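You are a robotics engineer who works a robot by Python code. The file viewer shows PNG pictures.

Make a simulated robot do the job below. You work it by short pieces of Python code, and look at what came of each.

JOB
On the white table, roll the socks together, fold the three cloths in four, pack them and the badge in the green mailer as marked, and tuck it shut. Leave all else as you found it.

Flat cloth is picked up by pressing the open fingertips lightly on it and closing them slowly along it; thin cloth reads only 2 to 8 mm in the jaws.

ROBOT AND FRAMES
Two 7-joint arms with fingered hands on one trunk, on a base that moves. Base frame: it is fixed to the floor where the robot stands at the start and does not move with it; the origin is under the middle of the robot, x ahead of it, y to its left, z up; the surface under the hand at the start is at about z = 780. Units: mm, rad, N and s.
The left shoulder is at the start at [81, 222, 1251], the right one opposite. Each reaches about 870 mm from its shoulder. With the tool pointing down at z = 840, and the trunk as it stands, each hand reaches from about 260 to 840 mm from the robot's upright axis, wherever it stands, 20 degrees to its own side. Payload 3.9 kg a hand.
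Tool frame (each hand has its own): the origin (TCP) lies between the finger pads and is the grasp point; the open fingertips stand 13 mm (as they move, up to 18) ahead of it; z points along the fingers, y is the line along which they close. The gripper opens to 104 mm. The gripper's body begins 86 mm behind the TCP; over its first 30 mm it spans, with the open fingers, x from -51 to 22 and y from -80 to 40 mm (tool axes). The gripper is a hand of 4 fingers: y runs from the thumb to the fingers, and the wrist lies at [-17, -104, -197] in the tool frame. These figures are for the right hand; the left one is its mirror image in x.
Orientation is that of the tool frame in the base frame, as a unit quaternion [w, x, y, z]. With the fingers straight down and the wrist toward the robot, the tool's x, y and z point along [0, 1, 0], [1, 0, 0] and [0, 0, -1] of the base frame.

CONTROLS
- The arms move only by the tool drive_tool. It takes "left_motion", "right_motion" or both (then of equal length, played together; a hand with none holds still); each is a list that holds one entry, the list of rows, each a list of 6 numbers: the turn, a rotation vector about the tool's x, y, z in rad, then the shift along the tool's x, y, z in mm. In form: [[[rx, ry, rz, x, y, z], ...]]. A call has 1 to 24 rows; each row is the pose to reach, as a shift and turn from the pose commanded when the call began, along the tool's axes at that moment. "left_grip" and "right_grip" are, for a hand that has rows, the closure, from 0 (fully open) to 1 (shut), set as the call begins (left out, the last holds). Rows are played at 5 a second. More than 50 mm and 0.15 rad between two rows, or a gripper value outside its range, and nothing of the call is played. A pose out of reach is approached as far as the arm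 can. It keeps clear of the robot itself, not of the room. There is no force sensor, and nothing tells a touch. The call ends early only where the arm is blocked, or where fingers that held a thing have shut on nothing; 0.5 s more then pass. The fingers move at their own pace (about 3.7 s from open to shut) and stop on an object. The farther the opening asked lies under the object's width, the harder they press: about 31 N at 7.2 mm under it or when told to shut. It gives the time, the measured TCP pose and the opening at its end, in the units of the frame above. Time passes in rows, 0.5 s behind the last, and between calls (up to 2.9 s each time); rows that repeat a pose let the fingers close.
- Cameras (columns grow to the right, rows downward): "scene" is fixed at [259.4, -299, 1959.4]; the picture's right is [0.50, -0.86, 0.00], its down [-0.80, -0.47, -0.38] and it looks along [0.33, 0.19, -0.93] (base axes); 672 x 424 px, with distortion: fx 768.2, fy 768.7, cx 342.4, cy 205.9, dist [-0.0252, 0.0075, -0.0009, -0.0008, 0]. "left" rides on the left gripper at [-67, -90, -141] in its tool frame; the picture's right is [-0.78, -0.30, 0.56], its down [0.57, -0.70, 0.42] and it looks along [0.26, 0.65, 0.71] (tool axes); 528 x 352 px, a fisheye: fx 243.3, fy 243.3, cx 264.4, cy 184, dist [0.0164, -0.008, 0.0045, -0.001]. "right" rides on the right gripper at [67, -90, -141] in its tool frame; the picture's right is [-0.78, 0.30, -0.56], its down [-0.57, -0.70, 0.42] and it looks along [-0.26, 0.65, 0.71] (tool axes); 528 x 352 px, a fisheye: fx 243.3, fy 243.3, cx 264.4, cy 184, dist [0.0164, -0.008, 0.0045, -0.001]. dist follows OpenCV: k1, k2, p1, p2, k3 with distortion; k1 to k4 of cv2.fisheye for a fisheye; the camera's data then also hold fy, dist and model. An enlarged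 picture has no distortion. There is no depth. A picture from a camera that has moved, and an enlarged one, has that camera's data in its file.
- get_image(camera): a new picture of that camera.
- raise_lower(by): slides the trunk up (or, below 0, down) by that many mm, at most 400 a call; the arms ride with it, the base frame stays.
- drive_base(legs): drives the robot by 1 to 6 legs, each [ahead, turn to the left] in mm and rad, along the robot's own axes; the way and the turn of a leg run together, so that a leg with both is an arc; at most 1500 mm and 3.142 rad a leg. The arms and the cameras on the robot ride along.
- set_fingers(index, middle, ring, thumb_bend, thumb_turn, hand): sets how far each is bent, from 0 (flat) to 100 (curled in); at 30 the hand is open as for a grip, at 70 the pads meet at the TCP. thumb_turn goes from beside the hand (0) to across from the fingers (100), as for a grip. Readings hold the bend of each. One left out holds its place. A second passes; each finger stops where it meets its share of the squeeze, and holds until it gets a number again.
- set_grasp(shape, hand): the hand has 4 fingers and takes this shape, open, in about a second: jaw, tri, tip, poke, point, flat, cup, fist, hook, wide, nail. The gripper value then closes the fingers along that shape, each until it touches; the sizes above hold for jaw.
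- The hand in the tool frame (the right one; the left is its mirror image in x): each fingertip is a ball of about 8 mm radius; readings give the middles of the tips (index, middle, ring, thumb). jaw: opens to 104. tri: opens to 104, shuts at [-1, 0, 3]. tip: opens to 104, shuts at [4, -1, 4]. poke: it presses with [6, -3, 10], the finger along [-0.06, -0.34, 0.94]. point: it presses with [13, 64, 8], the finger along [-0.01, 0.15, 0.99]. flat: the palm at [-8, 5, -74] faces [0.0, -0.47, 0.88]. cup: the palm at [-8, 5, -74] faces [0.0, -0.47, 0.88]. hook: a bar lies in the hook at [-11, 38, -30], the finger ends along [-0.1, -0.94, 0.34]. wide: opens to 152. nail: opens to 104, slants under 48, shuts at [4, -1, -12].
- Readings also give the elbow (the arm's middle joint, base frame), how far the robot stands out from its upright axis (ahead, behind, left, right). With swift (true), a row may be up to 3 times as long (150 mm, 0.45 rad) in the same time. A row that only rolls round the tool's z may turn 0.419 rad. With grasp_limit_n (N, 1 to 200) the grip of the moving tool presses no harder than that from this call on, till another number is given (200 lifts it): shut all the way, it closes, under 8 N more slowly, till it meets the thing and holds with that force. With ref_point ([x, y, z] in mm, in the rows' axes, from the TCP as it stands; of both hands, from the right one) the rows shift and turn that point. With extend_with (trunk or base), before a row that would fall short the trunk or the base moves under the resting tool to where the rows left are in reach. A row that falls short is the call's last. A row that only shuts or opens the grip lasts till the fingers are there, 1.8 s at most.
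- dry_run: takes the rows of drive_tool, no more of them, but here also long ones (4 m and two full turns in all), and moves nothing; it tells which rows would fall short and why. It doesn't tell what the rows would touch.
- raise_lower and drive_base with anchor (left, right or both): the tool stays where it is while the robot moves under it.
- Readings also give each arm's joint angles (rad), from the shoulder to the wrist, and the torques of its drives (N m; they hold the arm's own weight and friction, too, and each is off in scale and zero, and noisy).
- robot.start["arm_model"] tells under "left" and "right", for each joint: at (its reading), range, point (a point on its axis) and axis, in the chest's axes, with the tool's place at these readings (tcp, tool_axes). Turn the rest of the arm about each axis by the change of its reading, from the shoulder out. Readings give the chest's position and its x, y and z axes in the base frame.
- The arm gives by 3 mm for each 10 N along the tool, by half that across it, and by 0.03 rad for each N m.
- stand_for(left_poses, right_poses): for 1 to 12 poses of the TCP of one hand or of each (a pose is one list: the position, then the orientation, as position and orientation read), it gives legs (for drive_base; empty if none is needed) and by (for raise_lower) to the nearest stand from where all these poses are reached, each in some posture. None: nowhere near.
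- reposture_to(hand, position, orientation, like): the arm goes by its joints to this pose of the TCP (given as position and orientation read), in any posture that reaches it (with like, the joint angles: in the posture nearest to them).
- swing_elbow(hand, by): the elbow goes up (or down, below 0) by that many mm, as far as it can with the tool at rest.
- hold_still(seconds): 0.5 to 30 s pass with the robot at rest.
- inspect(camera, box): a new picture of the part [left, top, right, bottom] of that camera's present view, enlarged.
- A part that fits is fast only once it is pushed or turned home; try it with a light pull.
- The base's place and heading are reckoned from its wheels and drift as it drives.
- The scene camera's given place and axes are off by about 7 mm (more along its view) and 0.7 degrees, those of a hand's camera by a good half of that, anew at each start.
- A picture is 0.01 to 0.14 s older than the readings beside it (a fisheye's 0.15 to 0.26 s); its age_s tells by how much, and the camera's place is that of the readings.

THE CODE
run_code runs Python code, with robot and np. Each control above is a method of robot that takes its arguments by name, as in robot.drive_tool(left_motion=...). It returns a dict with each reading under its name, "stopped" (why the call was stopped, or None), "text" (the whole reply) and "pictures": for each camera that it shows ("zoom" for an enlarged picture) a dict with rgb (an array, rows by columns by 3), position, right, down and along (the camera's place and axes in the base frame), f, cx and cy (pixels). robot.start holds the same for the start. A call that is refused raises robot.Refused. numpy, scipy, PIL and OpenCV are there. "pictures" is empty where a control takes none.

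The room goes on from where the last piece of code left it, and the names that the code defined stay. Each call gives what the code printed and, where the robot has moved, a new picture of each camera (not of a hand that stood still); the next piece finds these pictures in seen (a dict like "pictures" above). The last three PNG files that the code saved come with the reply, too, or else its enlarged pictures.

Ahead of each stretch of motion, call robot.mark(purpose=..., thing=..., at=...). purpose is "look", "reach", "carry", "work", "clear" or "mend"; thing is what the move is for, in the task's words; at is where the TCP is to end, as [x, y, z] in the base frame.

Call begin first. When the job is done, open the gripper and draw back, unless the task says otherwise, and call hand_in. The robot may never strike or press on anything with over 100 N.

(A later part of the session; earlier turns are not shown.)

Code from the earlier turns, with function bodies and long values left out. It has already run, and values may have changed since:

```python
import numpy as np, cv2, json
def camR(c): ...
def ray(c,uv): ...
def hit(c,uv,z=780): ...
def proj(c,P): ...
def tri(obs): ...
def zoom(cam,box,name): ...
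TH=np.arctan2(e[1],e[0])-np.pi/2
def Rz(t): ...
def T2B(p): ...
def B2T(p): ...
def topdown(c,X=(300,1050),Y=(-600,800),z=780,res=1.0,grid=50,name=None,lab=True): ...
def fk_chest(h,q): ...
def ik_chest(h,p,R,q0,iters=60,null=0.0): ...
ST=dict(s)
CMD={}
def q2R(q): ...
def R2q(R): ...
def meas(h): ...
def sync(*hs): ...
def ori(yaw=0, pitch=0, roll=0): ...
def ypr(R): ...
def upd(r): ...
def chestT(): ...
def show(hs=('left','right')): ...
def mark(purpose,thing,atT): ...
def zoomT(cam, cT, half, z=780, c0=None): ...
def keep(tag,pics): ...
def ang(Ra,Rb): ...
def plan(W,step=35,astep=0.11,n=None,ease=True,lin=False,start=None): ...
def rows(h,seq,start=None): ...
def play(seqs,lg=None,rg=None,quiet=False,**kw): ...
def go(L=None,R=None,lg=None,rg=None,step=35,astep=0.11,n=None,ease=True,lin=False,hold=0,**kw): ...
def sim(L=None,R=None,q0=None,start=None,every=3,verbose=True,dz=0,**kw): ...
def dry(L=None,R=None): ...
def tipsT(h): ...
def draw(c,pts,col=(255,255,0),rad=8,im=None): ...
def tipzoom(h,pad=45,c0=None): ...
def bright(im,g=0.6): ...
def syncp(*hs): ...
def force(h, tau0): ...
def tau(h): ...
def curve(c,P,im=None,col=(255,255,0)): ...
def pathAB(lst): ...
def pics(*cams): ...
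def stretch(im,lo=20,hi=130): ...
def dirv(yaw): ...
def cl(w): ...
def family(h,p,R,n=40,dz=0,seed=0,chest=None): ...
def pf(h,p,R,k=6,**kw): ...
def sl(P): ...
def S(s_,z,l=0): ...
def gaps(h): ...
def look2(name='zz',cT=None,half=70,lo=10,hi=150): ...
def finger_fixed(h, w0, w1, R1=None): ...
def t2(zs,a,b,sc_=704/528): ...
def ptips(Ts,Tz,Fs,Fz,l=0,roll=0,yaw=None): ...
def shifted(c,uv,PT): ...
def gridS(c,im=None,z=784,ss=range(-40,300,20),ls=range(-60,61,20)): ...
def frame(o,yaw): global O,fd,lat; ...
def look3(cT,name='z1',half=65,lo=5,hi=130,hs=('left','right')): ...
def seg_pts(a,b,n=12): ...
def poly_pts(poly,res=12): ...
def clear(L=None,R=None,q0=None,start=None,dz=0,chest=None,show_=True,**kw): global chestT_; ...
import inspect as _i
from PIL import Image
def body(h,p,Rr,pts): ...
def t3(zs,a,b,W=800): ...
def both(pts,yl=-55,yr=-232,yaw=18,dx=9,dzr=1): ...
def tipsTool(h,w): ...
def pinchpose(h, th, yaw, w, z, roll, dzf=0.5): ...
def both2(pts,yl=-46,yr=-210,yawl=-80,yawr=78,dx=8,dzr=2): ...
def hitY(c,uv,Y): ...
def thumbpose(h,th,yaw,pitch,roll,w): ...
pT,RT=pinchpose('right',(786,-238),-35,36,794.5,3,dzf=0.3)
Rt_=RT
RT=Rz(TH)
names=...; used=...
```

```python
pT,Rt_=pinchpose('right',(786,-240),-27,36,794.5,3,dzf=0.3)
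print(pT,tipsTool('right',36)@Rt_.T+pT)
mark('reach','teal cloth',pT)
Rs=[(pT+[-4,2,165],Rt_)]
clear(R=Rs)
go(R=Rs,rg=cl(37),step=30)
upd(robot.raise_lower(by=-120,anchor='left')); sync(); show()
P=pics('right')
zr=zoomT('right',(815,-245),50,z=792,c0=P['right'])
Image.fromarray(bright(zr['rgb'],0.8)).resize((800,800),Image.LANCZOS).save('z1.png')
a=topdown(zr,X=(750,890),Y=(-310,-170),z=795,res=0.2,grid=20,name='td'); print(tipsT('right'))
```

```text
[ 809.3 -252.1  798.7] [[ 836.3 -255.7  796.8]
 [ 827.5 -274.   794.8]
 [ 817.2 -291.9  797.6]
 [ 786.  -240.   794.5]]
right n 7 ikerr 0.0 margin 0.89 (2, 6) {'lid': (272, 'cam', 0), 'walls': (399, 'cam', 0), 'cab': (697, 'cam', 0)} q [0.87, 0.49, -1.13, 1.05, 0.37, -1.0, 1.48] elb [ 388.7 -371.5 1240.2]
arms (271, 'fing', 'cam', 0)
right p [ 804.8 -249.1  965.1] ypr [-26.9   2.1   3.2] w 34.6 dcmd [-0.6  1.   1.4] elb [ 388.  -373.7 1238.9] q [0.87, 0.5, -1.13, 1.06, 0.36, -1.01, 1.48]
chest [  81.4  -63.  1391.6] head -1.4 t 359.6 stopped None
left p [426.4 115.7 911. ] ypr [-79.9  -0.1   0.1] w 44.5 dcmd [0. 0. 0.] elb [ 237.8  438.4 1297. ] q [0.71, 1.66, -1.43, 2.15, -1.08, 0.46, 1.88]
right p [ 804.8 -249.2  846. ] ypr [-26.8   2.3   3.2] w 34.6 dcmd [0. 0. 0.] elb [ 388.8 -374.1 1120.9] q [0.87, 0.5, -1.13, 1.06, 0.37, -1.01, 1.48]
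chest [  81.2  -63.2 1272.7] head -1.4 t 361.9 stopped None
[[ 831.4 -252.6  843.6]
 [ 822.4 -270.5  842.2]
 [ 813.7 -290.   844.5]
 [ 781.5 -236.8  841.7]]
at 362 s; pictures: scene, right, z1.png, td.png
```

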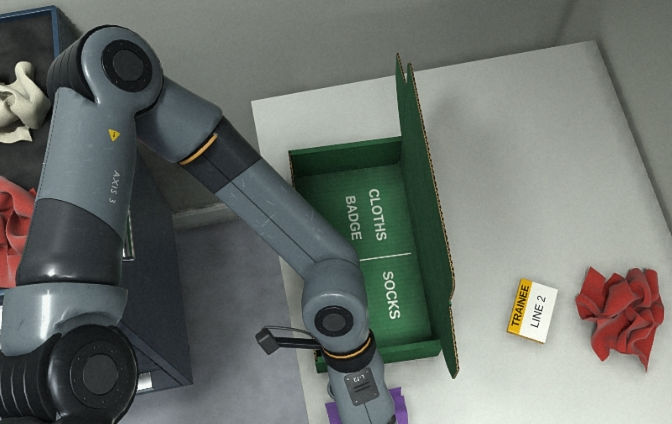

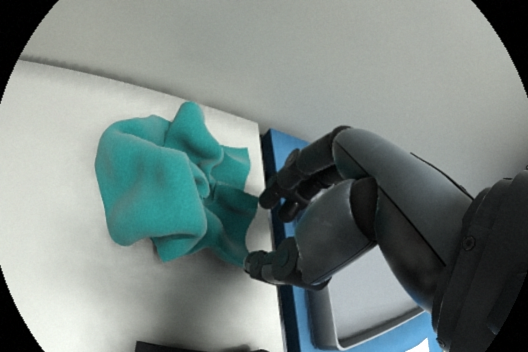

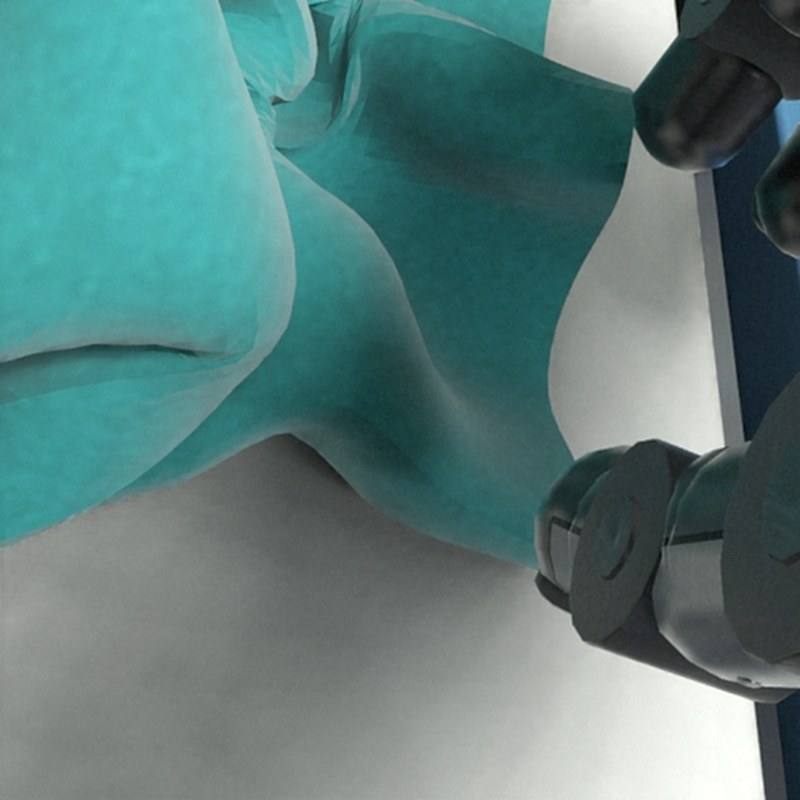

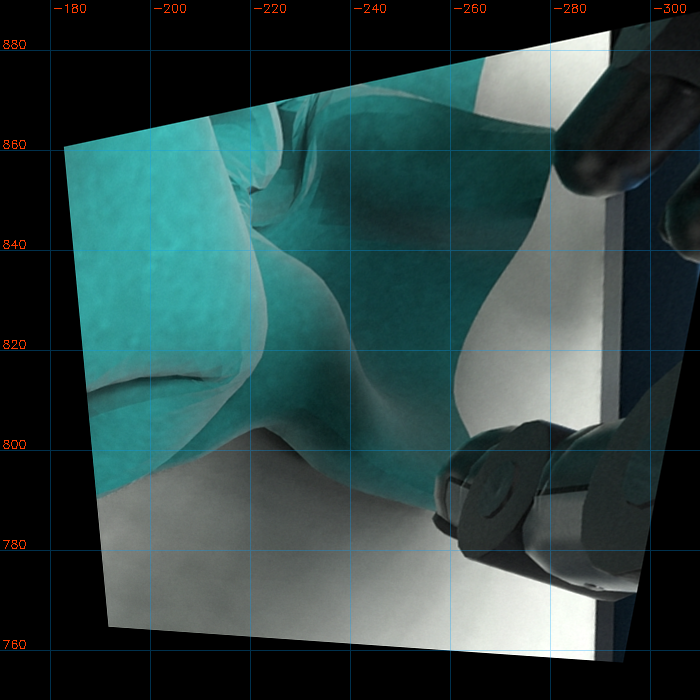

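```python
pT,Rt_=pinchpose('right',(777,-244),-18,35,794.0,3,dzf=0.3)
print(pT,tipsTool('right',35)@Rt_.T+pT)
go(R=[(pT+[0,0,18],Rt_),(pT,Rt_)],step=16,hold=1)
go(R=[(pT,Rt_)],n=1,hold=5,rg=1.0,grasp_limit_n=12)
print(gaps('right'))
mark('carry','teal cloth',(560,-130,1060))
go(R=[(pT+[0,0,15],Rt_),(pT+[-5,12,70],Rt_)],step=22)
print(gaps('right'))
```

```text
[ 801.5 -252.1  798.1] [[ 828.2 -251.3  796.2]
 [ 822.4 -270.8  794.3]
 [ 814.9 -290.1  797.1]
 [ 777.  -244.   794. ]]
right p [ 801.8 -251.5  797.1] ypr [-18.    2.1   3. ] w 34.6 dcmd [ 0.3  0.6 -1. ] elb [ 381.6 -365.7 1107.9] q [0.84, 0.46, -1.18, 0.93, 0.36, -0.79, 1.37]
chest [  81.2  -63.2 1272.7] head -1.4 t 363.5 stopped None
right p [ 801.7 -251.6  798.1] ypr [-18.    2.1   3. ] w 0.0 dcmd [ 0.3  0.5 -0. ] elb [ 381.6 -365.7 1107.9] q [0.84, 0.46, -1.18, 0.93, 0.36, -0.79, 1.37]
chest [  80.8  -62.9 1272.7] head -1.4 t 366.6 stopped None
[ 0.7  0.8 14.5]
right p [ 796.5 -239.5  868.1] ypr [-18.    2.3   3. ] w 0.0 dcmd [ 0.1  0.6 -0. ] elb [ 382.1 -399.5 1128.9] q [0.86, 0.6, -1.12, 1.22, 0.41, -0.99, 1.36]
chest [  81.2  -63.  1272.3] head -1.4 t 368.0 stopped None
[ 0.7  0.8 14.5]
at 368 s; pictures: scene, right
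```

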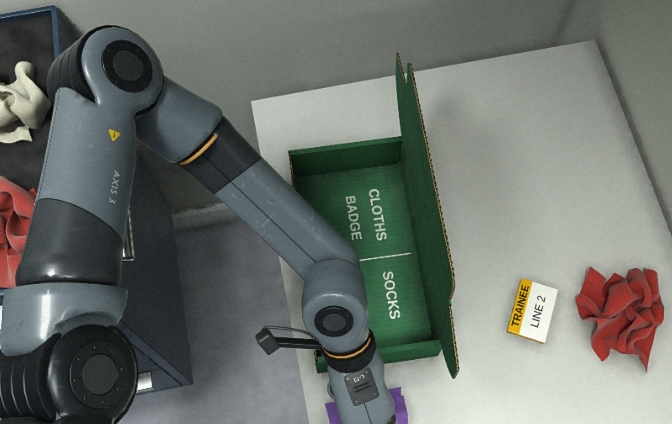

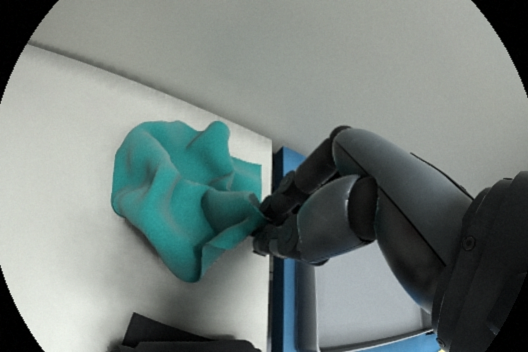

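```python
Rs=[((785,-195,940),ori(-12,1,2)),((755,-130,1000),ori(-3,0,0))]
clear(R=Rs)
go(R=Rs,step=32,quiet=True)
upd(robot.raise_lower(by=120,anchor='left')); sync(); show()
Rs=[((690,-80,1120),ori(10,0,0))]
clear(R=Rs)
go(R=Rs,step=30)
P=pics('left','right')
zl=zoomT('left',(690,-80),170,z=960,c0=P['left']); zr=zoomT('right',(690,-80),130,z=950,c0=P['right'])
Image.fromarray(np.hstack([bright(zl['rgb'],0.7),bright(zr['rgb'],0.8)])).resize((1600,800),Image.LANCZOS).save('z1.png')
```

```text
right n 7 ikerr 0.0 margin 0.72 (6, 6) {'lid': (224, 'cam', 6), 'walls': (363, 'cam', 6), 'cab': (680, 'upper', 0)} q [1.02, 0.63, -1.08, 1.57, 0.6, -1.29, 1.18] elb [ 409.3 -395.4 1173.2]
arms (262, 'palm', 'cam', 6)
left p [426.7 115.8 909.9] ypr [-79.7  -0.1   0.1] w 44.5 dcmd [0. 0. 0.] elb [ 262.9  424.2 1331.1] q [0.55, 1.36, -1.48, 1.86, -1.05, 0.34, 1.67]
right p [ 756.2 -129.4 1118.9] ypr [-2.9 -0.1 -0.1] w 0.0 dcmd [0. 0. 0.] elb [ 411.2 -395.6 1295.1] q [1.04, 0.63, -1.09, 1.57, 0.61, -1.28, 1.18]
chest [  81.5  -63.2 1391.6] head -1.4 t 372.6 stopped None
right n 4 ikerr 0.3 margin 0.71 (4, 3) {'lid': (248, 'thumb', 3), 'walls': (379, 'thumb', 3), 'cab': (659, 'cam', 3)} q [0.99, 0.67, -1.12, 1.81, 0.59, -1.29, 1.13] elb [ 400.8 -408.6 1287.3]
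arms (251, 'wrist', 'cam', 3)
right p [ 689.4  -80.3 1119.8] ypr [10.  -0.  -0.1] w 0.0 dcmd [-0.6 -0.3 -0.2] elb [ 399.8 -406.7 1284.1] q [0.98, 0.66, -1.11, 1.8, 0.59, -1.3, 1.12]
chest [  81.2  -63.2 1391.6] head -1.4 t 374.0 stopped None
at 375 s; pictures: scene, right, z1.png
```

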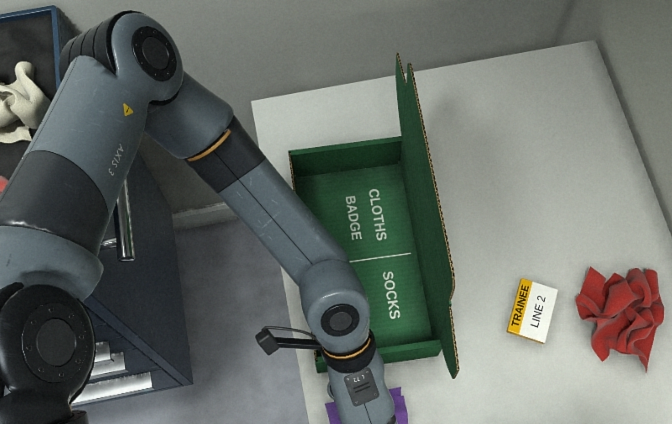

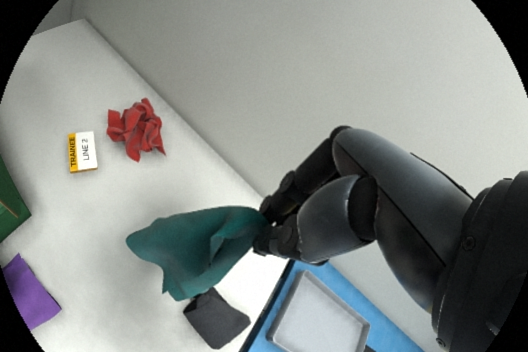

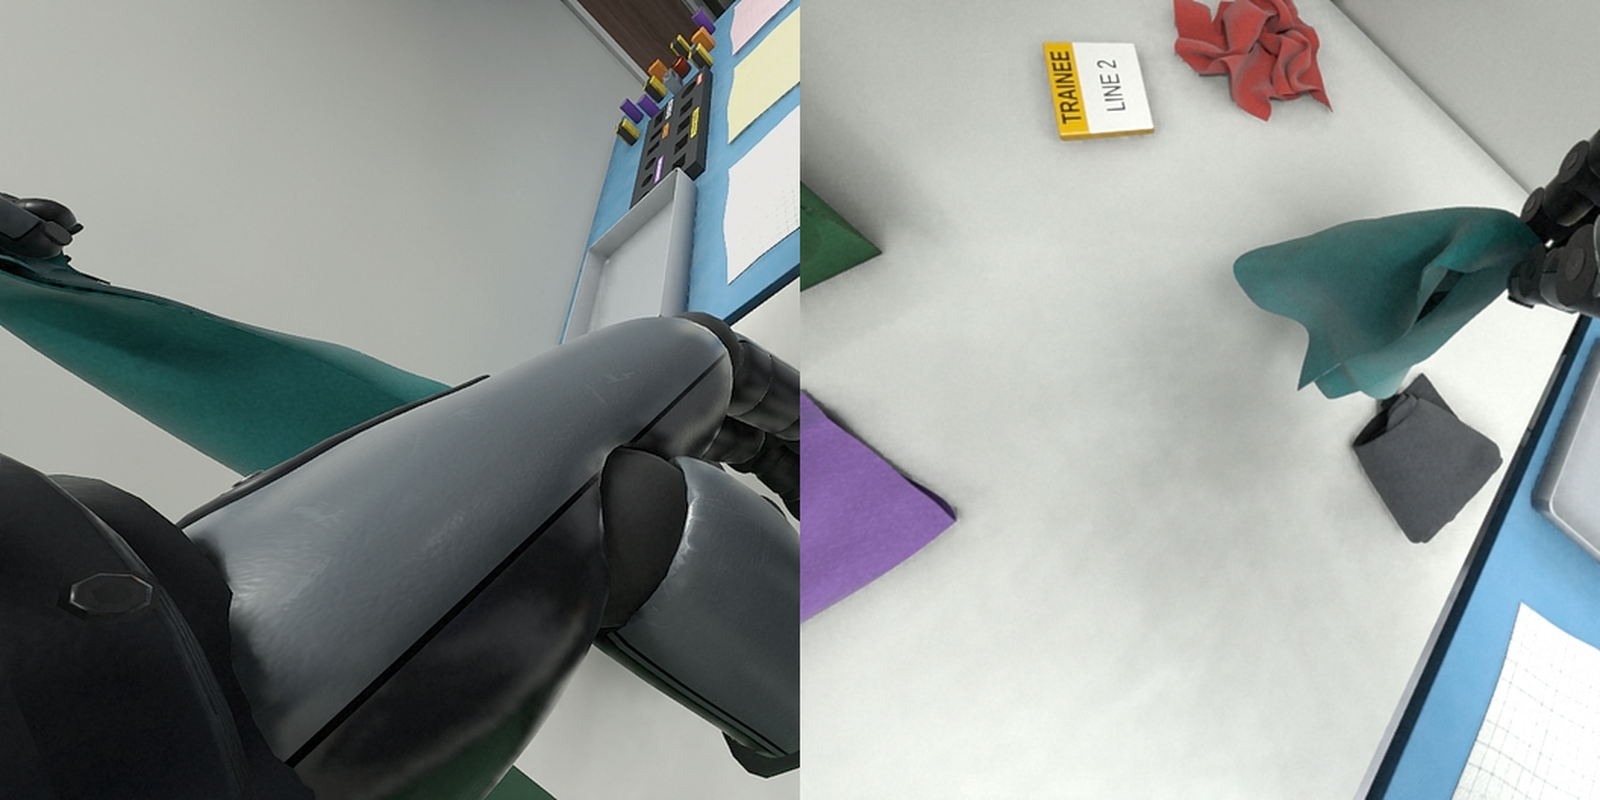

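```python
Rs1=[((570,-85,1110),ori(22,-6,0)),((470,-85,1090),ori(30,-12,0))]
Rs2=[((490,-86,1050),ori(30,-12,0)),((540,-88,1005),ori(29,-12,0)),((595,-90,945),ori(27,-10,0)),((655,-90,875),ori(25,-8,0)),((705,-88,815),ori(22,-5,0))]
q=clear(R=Rs1); clear(R=Rs2,q0=q,start={'right':(np.array(Rs1[-1][0],float),Rs1[-1][1]),'left':CMD['left']})
mark('carry','teal cloth',Rs2[-1][0])
go(R=Rs1,step=32)
P=pics('left','right')
zl=zoomT('left',(470,-85),150,z=930,c0=P['left']); zr=zoomT('right',(470,-85),110,z=920,c0=P['right'])
Image.fromarray(np.hstack([bright(zl['rgb'],0.7),bright(zr['rgb'],0.8)])).resize((1600,800),Image.LANCZOS).save('z1.png'); zs=[zl,zr]
```

```text
right n 8 ikerr 0.3 margin 0.1 (4, 7) {'lid': (208, 'fing', 5), 'walls': (337, 'fing', 7), 'cab': (543, 'cam', 7)} q [0.78, 0.87, -1.2, 2.41, 0.64, -1.44, 1.07] elb [ 345.3 -469.9 1269. ]
arms (169, 'palm', 'fing', 7)
right n 12 ikerr 0.1 margin 0.15 (4, 0) {'lid': (159, 'cam', 9), 'walls': (246, 'cam', 11), 'cab': (536, 'cam', 1)} q [0.81, 0.19, -1.37, 0.77, 0.59, -0.52, 0.77] elb [ 371.  -291.2 1197.4]
arms (145, 'fing', 'cam', 8)
right p [ 468.5  -84.7 1089.9] ypr [ 29.9 -11.9   0. ] w 0.0 dcmd [-1.5  0.3 -0.1] elb [ 345.4 -469.5 1270.1] q [0.78, 0.87, -1.21, 2.41, 0.63, -1.44, 1.08]
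chest [  81.2  -63.2 1392.1] head -1.4 t 377.1 stopped None
at 378 s; pictures: scene, right, z1.png
```

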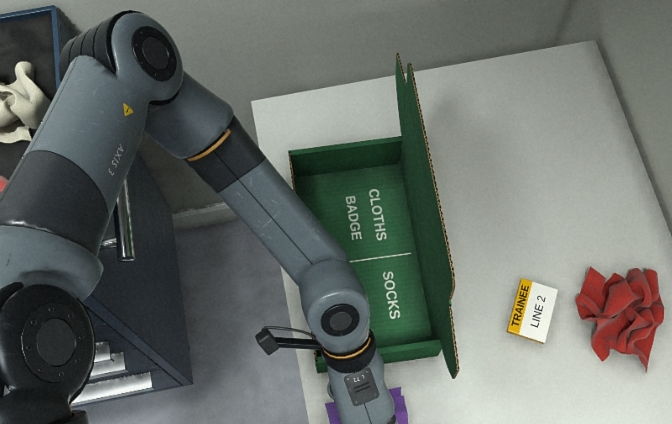

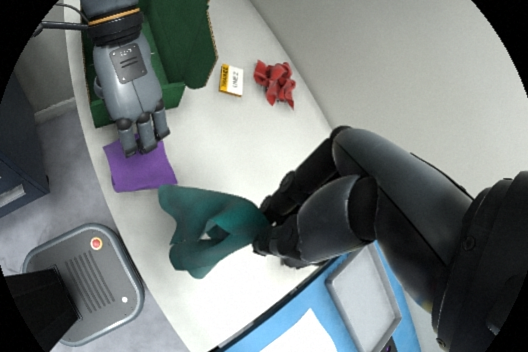

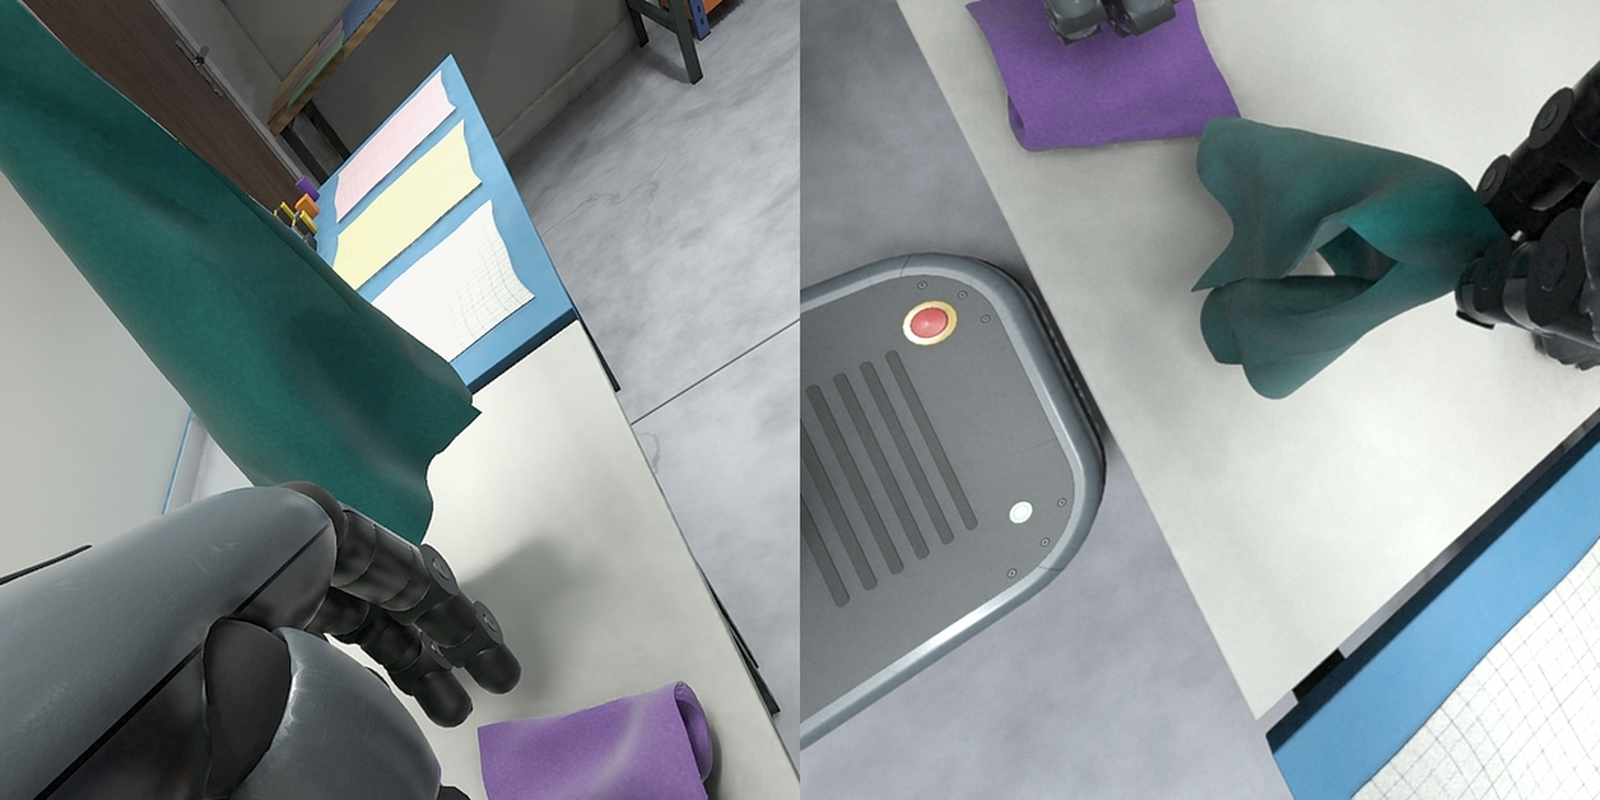

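```python
print(t3(zs,(480,411),(1194,290)))
print(t3(zs,(430,520),(1200,160)),t3(zs,(470,385),(1225,362)))
z2=robot.inspect(camera='right',box=[150,175,275,290])['pictures']['zoom']
z1=zoomT('left',(440,-85),75,z=880,c0=P['left'])
Image.fromarray(np.hstack([bright(z1['rgb'],0.55),bright(z2['rgb'],0.55)])).resize((1600,800),Image.LANCZOS).save('z2.png')
```

```text
(array([415.4, -56.7, 899.6]), [9.4, 9.4])
(array([446.7,  -2.8, 903.7]), [6.6, 6.6]) (array([416.7, -93.1, 892.9]), [6.2, 6.2])
at 381 s; pictures: z2.png
```

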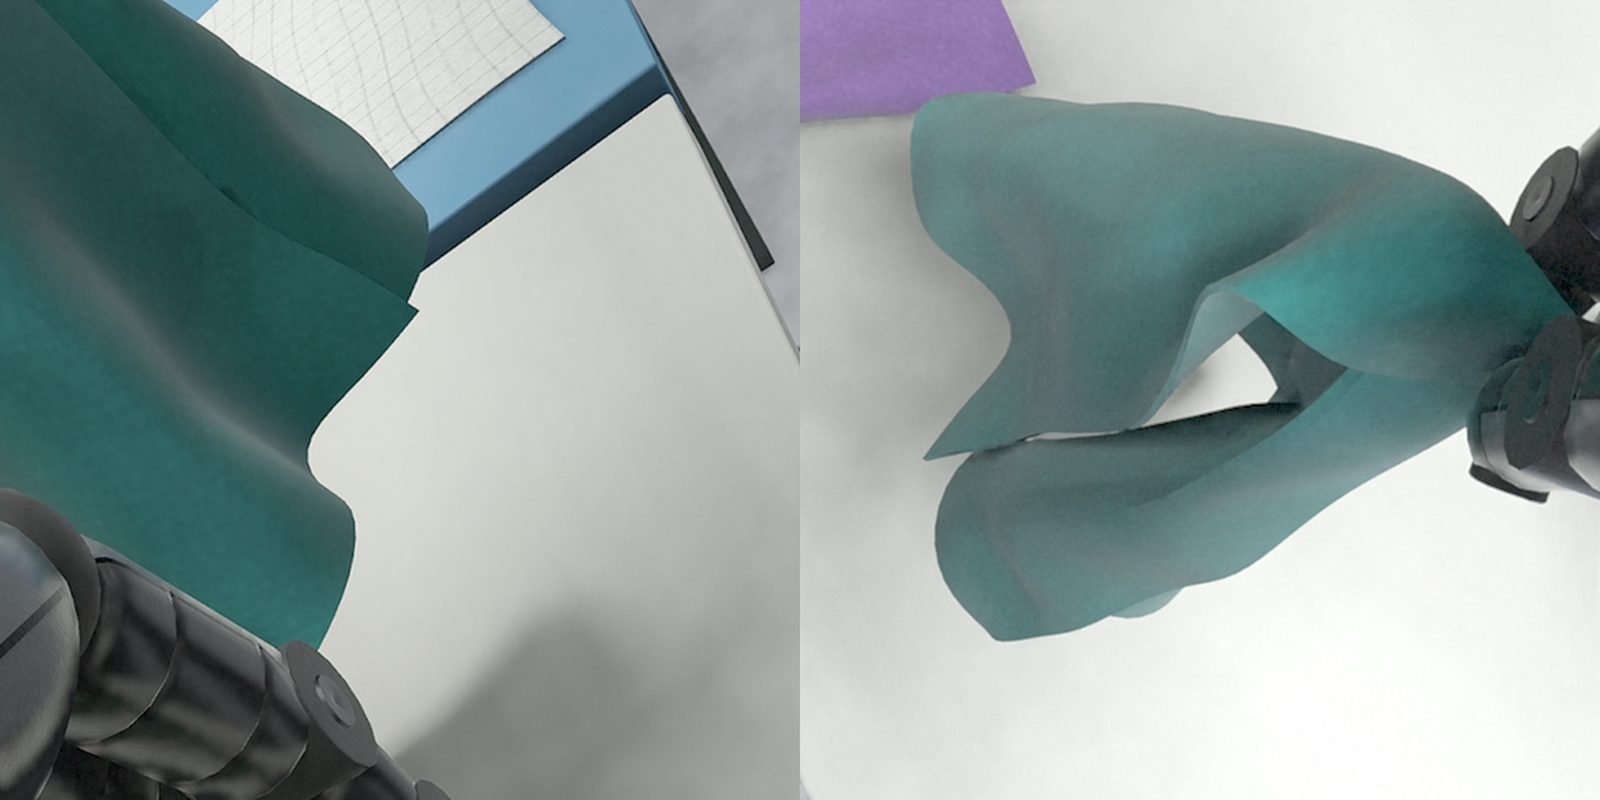

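```python
Rs2=[((505,-86,1062),ori(29,-12,0)),((555,-88,1015),ori(27,-12,0)),((610,-90,955),ori(25,-10,0)),((670,-92,885),ori(22,-8,0)),((722,-92,822),ori(18,-5,0))]
clear(R=Rs2)
go(R=Rs2,step=26)
P=pics('left','right')
zl=zoomT('left',(560,-85),130,z=790,c0=P['left']); zr=zoomT('right',(620,-85),110,z=790,c0=P['right'])
Image.fromarray(np.hstack([bright(zl['rgb'],0.7),bright(zr['rgb'],0.8)])).resize((1600,800),Image.LANCZOS).save('z1.png'); zs=[zl,zr]
```

```text
right n 12 ikerr 0.2 margin 0.16 (4, 0) {'lid': (158, 'cam', 9), 'walls': (250, 'cam', 11), 'cab': (545, 'cam', 0)} q [0.84, 0.15, -1.36, 0.67, 0.62, -0.52, 0.8] elb [ 375.9 -275.5 1203.4]
arms (155, 'fing', 'cam', 8)
right p [721.7 -91.7 822.8] ypr [17.9 -5.2 -0.1] w 0.0 dcmd [-0.3  0.3  0.8] elb [ 376.  -275.  1202.9] q [0.84, 0.14, -1.35, 0.67, 0.62, -0.53, 0.79]
chest [  81.2  -62.7 1392.5] head -1.4 t 388.0 stopped None
at 388 s; pictures: scene, right, z1.png
```

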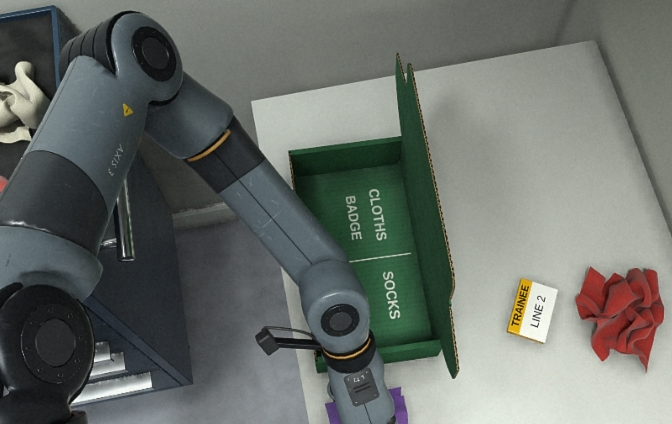

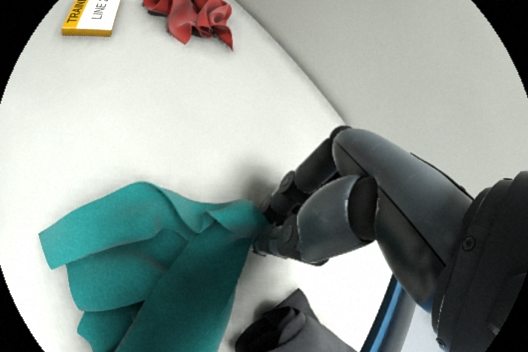

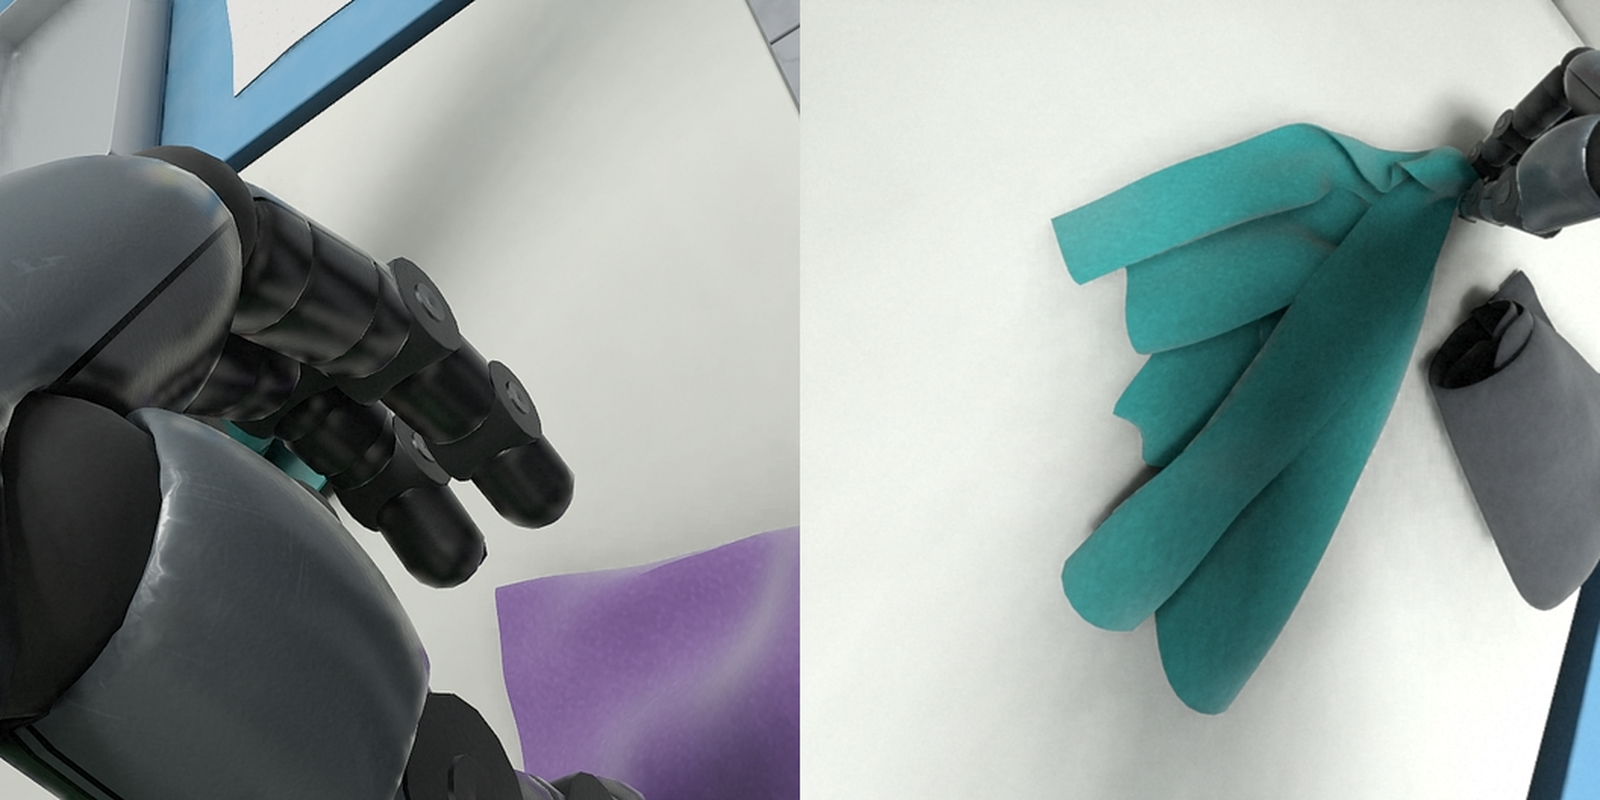

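```python
a=topdown(zr,X=(450,790),Y=(-210,110),z=787,res=0.4,grid=20,name='td')
z2=robot.inspect(camera='right',box=[170,170,300,290])['pictures']['zoom']; z1=zoomT('left',(720,-90),50,z=815,c0=P['left'])
Image.fromarray(bright(z2['rgb'],0.6)).resize((800,800),Image.LANCZOS).save('z2.png')
```

```text
at 388 s; pictures: td.png, z2.png
```

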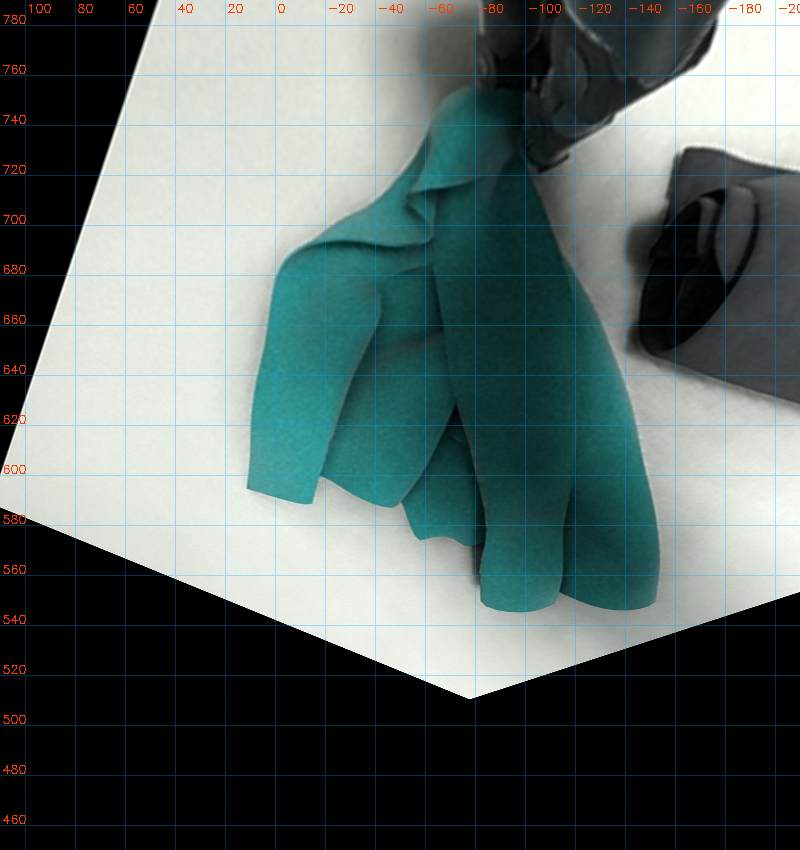

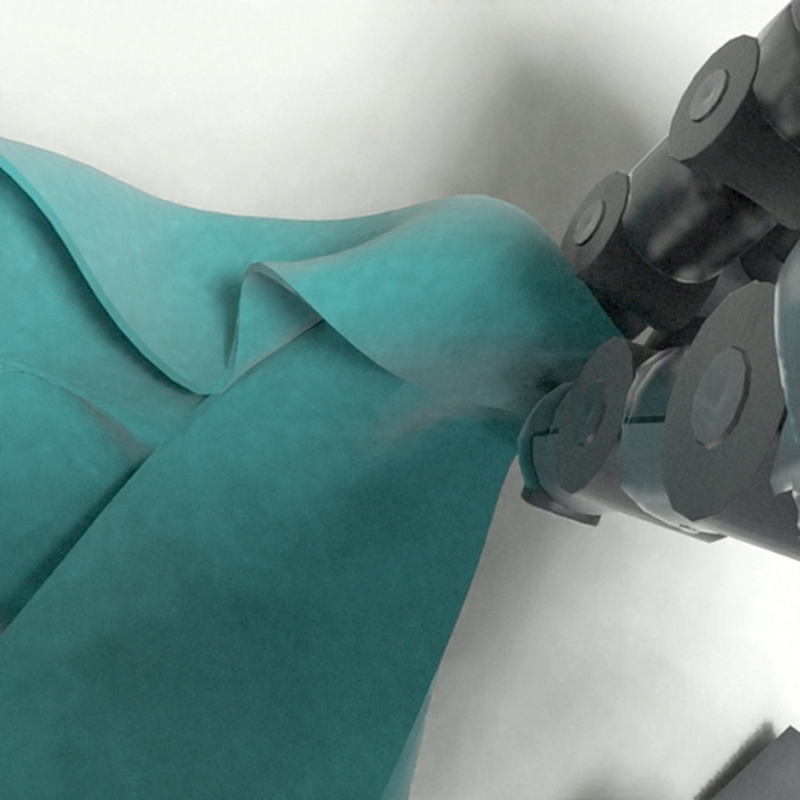

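```python
p_,R_=CMD['right']
mark('clear','teal cloth',(640,-250,940))
go(R=[(p_+[0,0,-12],R_)],n=2,hold=1,rg=cl(35),quiet=True)
pL,RL=pinchpose('left',(594,5),-5,34,788.3,6,dzf=1.0)
Rs=[(p_+[3,-8,35],R_),((690,-170,915),ori(35,0,0)),((640,-255,940),ori(55,0,0))]
Ls=[((450,95,915),ori(-68,0,0)),((535,35,890),ori(-35,0,3)),(pL+[-3,0,40],RL)]
clear(L=Ls,R=Rs,astep=0.13)
```

```text
left n 12 ikerr 0.2 margin 0.07 (3, 6) {'lid': (34, 'palm', 5), 'walls': (73, 'thumb', 0), 'cab': (279, 'cam', 0)} q [1.32, 0.41, -2.42, 1.46, 0.24, -0.81, 2.42] elb [ 452.2  184.6 1322. ]
right n 12 ikerr 0.2 margin 0.56 (2, 0) {'lid': (167, 'cam', 0), 'walls': (254, 'cam', 0), 'cab': (619, 'cam', 0)} q [0.96, 1.08, -1.52, 1.68, 1.45, -0.37, -0.24] elb [ 343.6 -502.8 1332.9]
arms (144, 'fing', 'cam', 4)
at 389 s; pictures: scene, right
```

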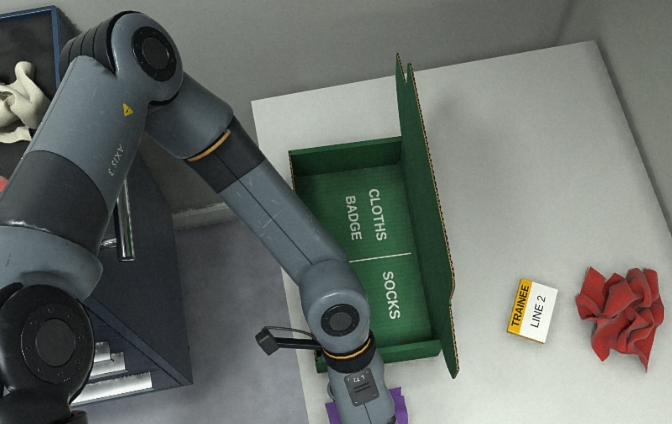

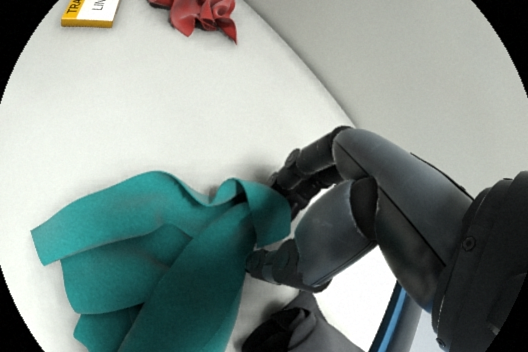

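```python
Ls=[((445,60,912),ori(-66,0,0)),((525,10,885),ori(-35,0,3)),(pL+[-3,0,40],RL)]
clear(L=Ls,R=Rs,astep=0.13)
mark('reach','teal cloth',pL)
go(L=Ls,R=Rs,lg=cl(35),astep=0.13)
P=pics('left','right')
zl=zoomT('left',(625,-30),75,z=787,c0=P['left']); zr=zoomT('right',(640,-70),110,z=790,c0=P['right'])
Image.fromarray(np.hstack([bright(zl['rgb'],0.7),bright(zr['rgb'],0.8)])).resize((1600,800),Image.LANCZOS).save('z1.png'); zs=[zl,zr]
a=topdown(zl,X=(550,710),Y=(-110,50),z=786,res=0.22,grid=20); b=topdown(zr,X=(520,780),Y=(-200,60),z=788,res=260/728,grid=20)
Image.fromarray(np.hstack([a[:727],b[:727]])).save('td.png'); print(tipsT('left'))
```

```text
left n 12 ikerr 0.2 margin 0.07 (3, 5) {'lid': (53, 'wrist', 8), 'walls': (82, 'thumb', 0), 'cab': (284, 'cam', 0)} q [1.31, 0.41, -2.41, 1.46, 0.24, -0.81, 2.41] elb [ 451.5  187.  1320.5]
right n 12 ikerr 0.1 margin 0.55 (2, 0) {'lid': (167, 'cam', 0), 'walls': (252, 'cam', 0), 'cab': (618, 'cam', 0)} q [0.96, 1.08, -1.52, 1.68, 1.45, -0.37, -0.24] elb [ 343.7 -502.8 1333. ]
arms (125, 'fing', 'cam', 3)
left p [615.2   1.7 833.1] ypr [-5.5  2.3  6. ] w 34.6 dcmd [-0.9 -0.7  0.6] elb [ 428.6  231.2 1284.1] q [1.12, 0.54, -2.14, 1.45, 0.16, -0.88, 2.14]
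right p [ 638.6 -255.2  940.5] ypr [55. -0.  0.] w 33.7 dcmd [-1.4 -0.2  0.5] elb [ 346.2 -502.2 1339. ] q [1.0, 1.09, -1.57, 1.69, 1.46, -0.35, -0.23]
chest [  81.3  -62.9 1392.3] head -1.4 t 392.7 stopped None
[[639.3  -9.3 828.9]
 [641.4  10.4 831.4]
 [641.9  31.  837.5]
 [589.6   4.5 829.2]]
at 393 s; pictures: scene, right, left, z1.png, td.png
```

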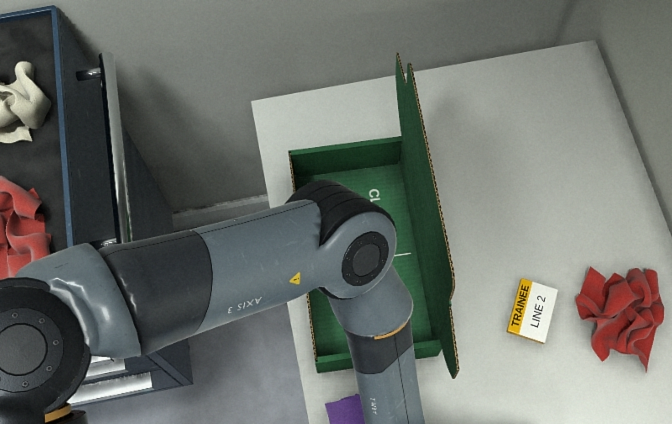

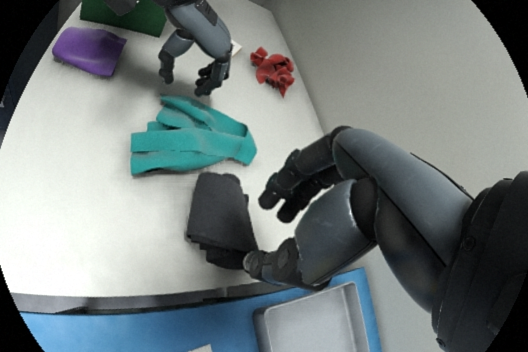

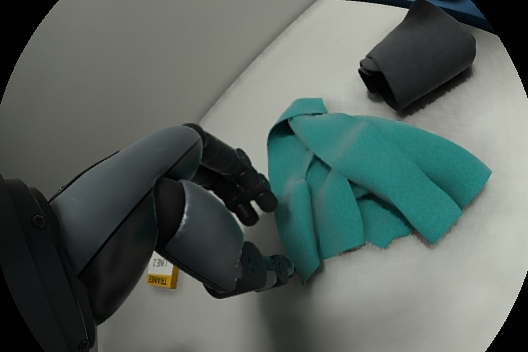

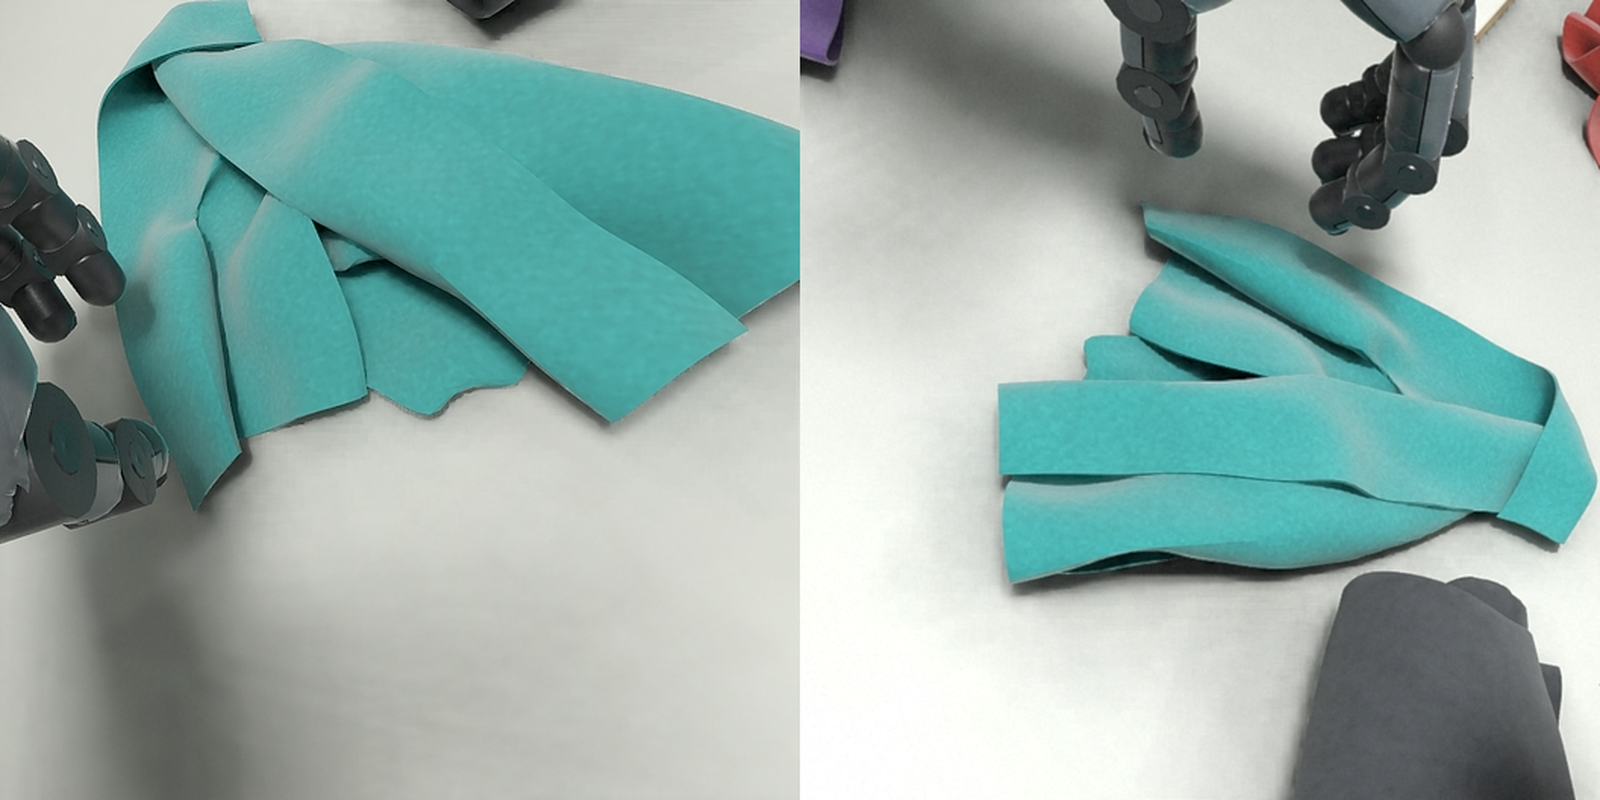

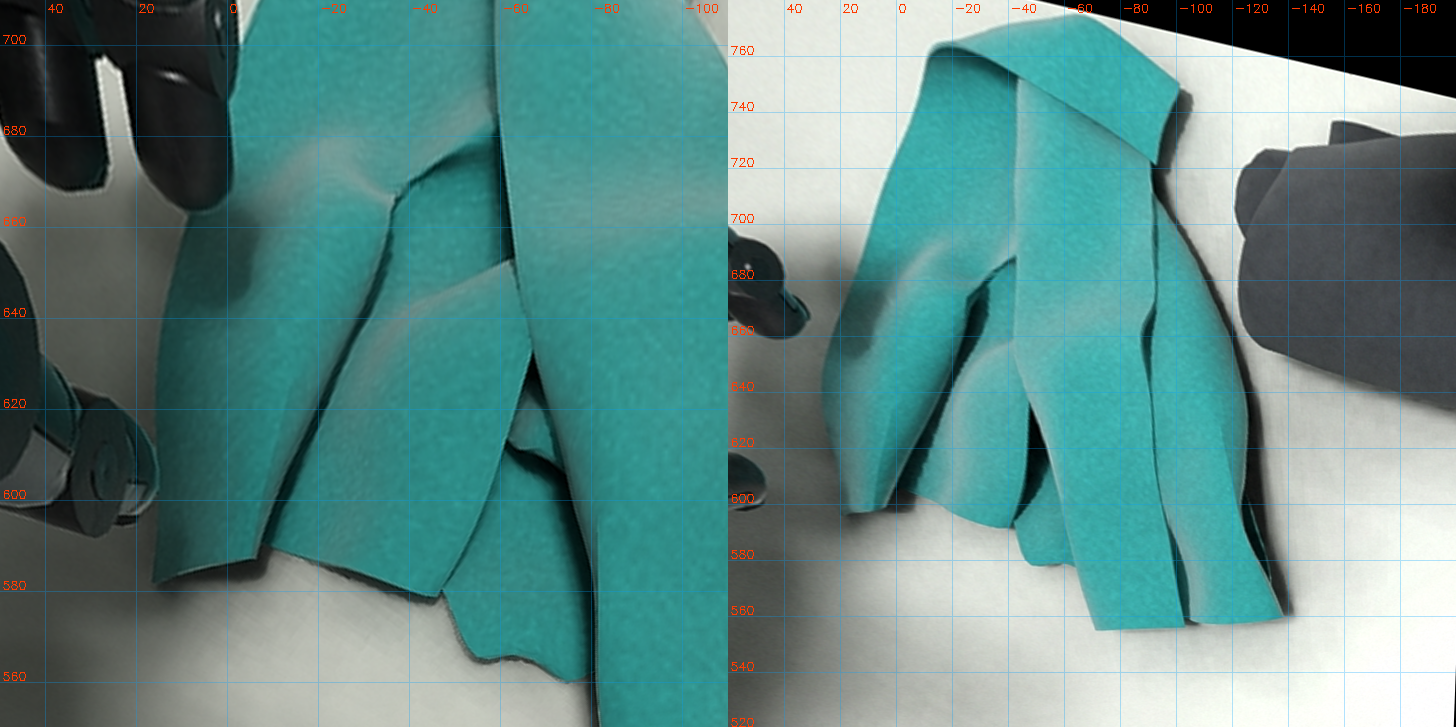

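```python
pL,RL=pinchpose('left',(591.5,6.5),-4,35,788.6,6,dzf=1.0)
go(L=[(pL+[0,0,22],RL),(pL+[0,0,8],RL),(pL,RL)],step=14,hold=1)
print(tipsT('left'))
go(L=[(pL,RL)],n=1,hold=5,lg=1.0,grasp_limit_n=10)
print(gaps('left'))
mark('work','teal cloth',(470,-30,930))
go(L=[(pL+[0,0,12],RL),(pL+[-15,0,55],ori(-6,2,4))],step=20)
print(gaps('left'))
zs=look3((615,-10,815),'z1',half=65,lo=0,hi=220)
```

```text
left p [616.8   3.3 794.6] ypr [-4.6  2.3  6.1] w 34.6 dcmd [-0.4 -1.1  1.8] elb [ 417.4  214.3 1253.9] q [1.04, 0.45, -2.15, 1.28, 0.13, -0.82, 2.17]
chest [  80.7  -63.3 1392.8] head -1.4 t 393.9 stopped None
[[641.   -7.3 790.3]
 [642.8  12.4 792.9]
 [643.   33.  799.1]
 [591.1   5.7 790.7]]
left p [616.8   2.9 795.4] ypr [-4.6  2.4  6. ] w 0.0 dcmd [-0.4 -1.5  2.6] elb [ 416.7  214.7 1255. ] q [1.04, 0.45, -2.15, 1.28, 0.13, -0.82, 2.17]
chest [  80.6  -63.3 1392.7] head -1.4 t 397.3 stopped None
[ 2.4 -0.6 13.7]
left p [601.1   3.6 849. ] ypr [-6.2  2.2  3.9] w 0.0 dcmd [-1.1 -0.8  1.2] elb [ 427.5  249.4 1296.1] q [1.14, 0.61, -2.13, 1.56, 0.1, -0.88, 2.16]
chest [  81.2  -63.1 1392.9] head -1.4 t 398.7 stopped None
[ 0.  -0.7 13.2]
at 399 s; pictures: scene, left, z1.png
```

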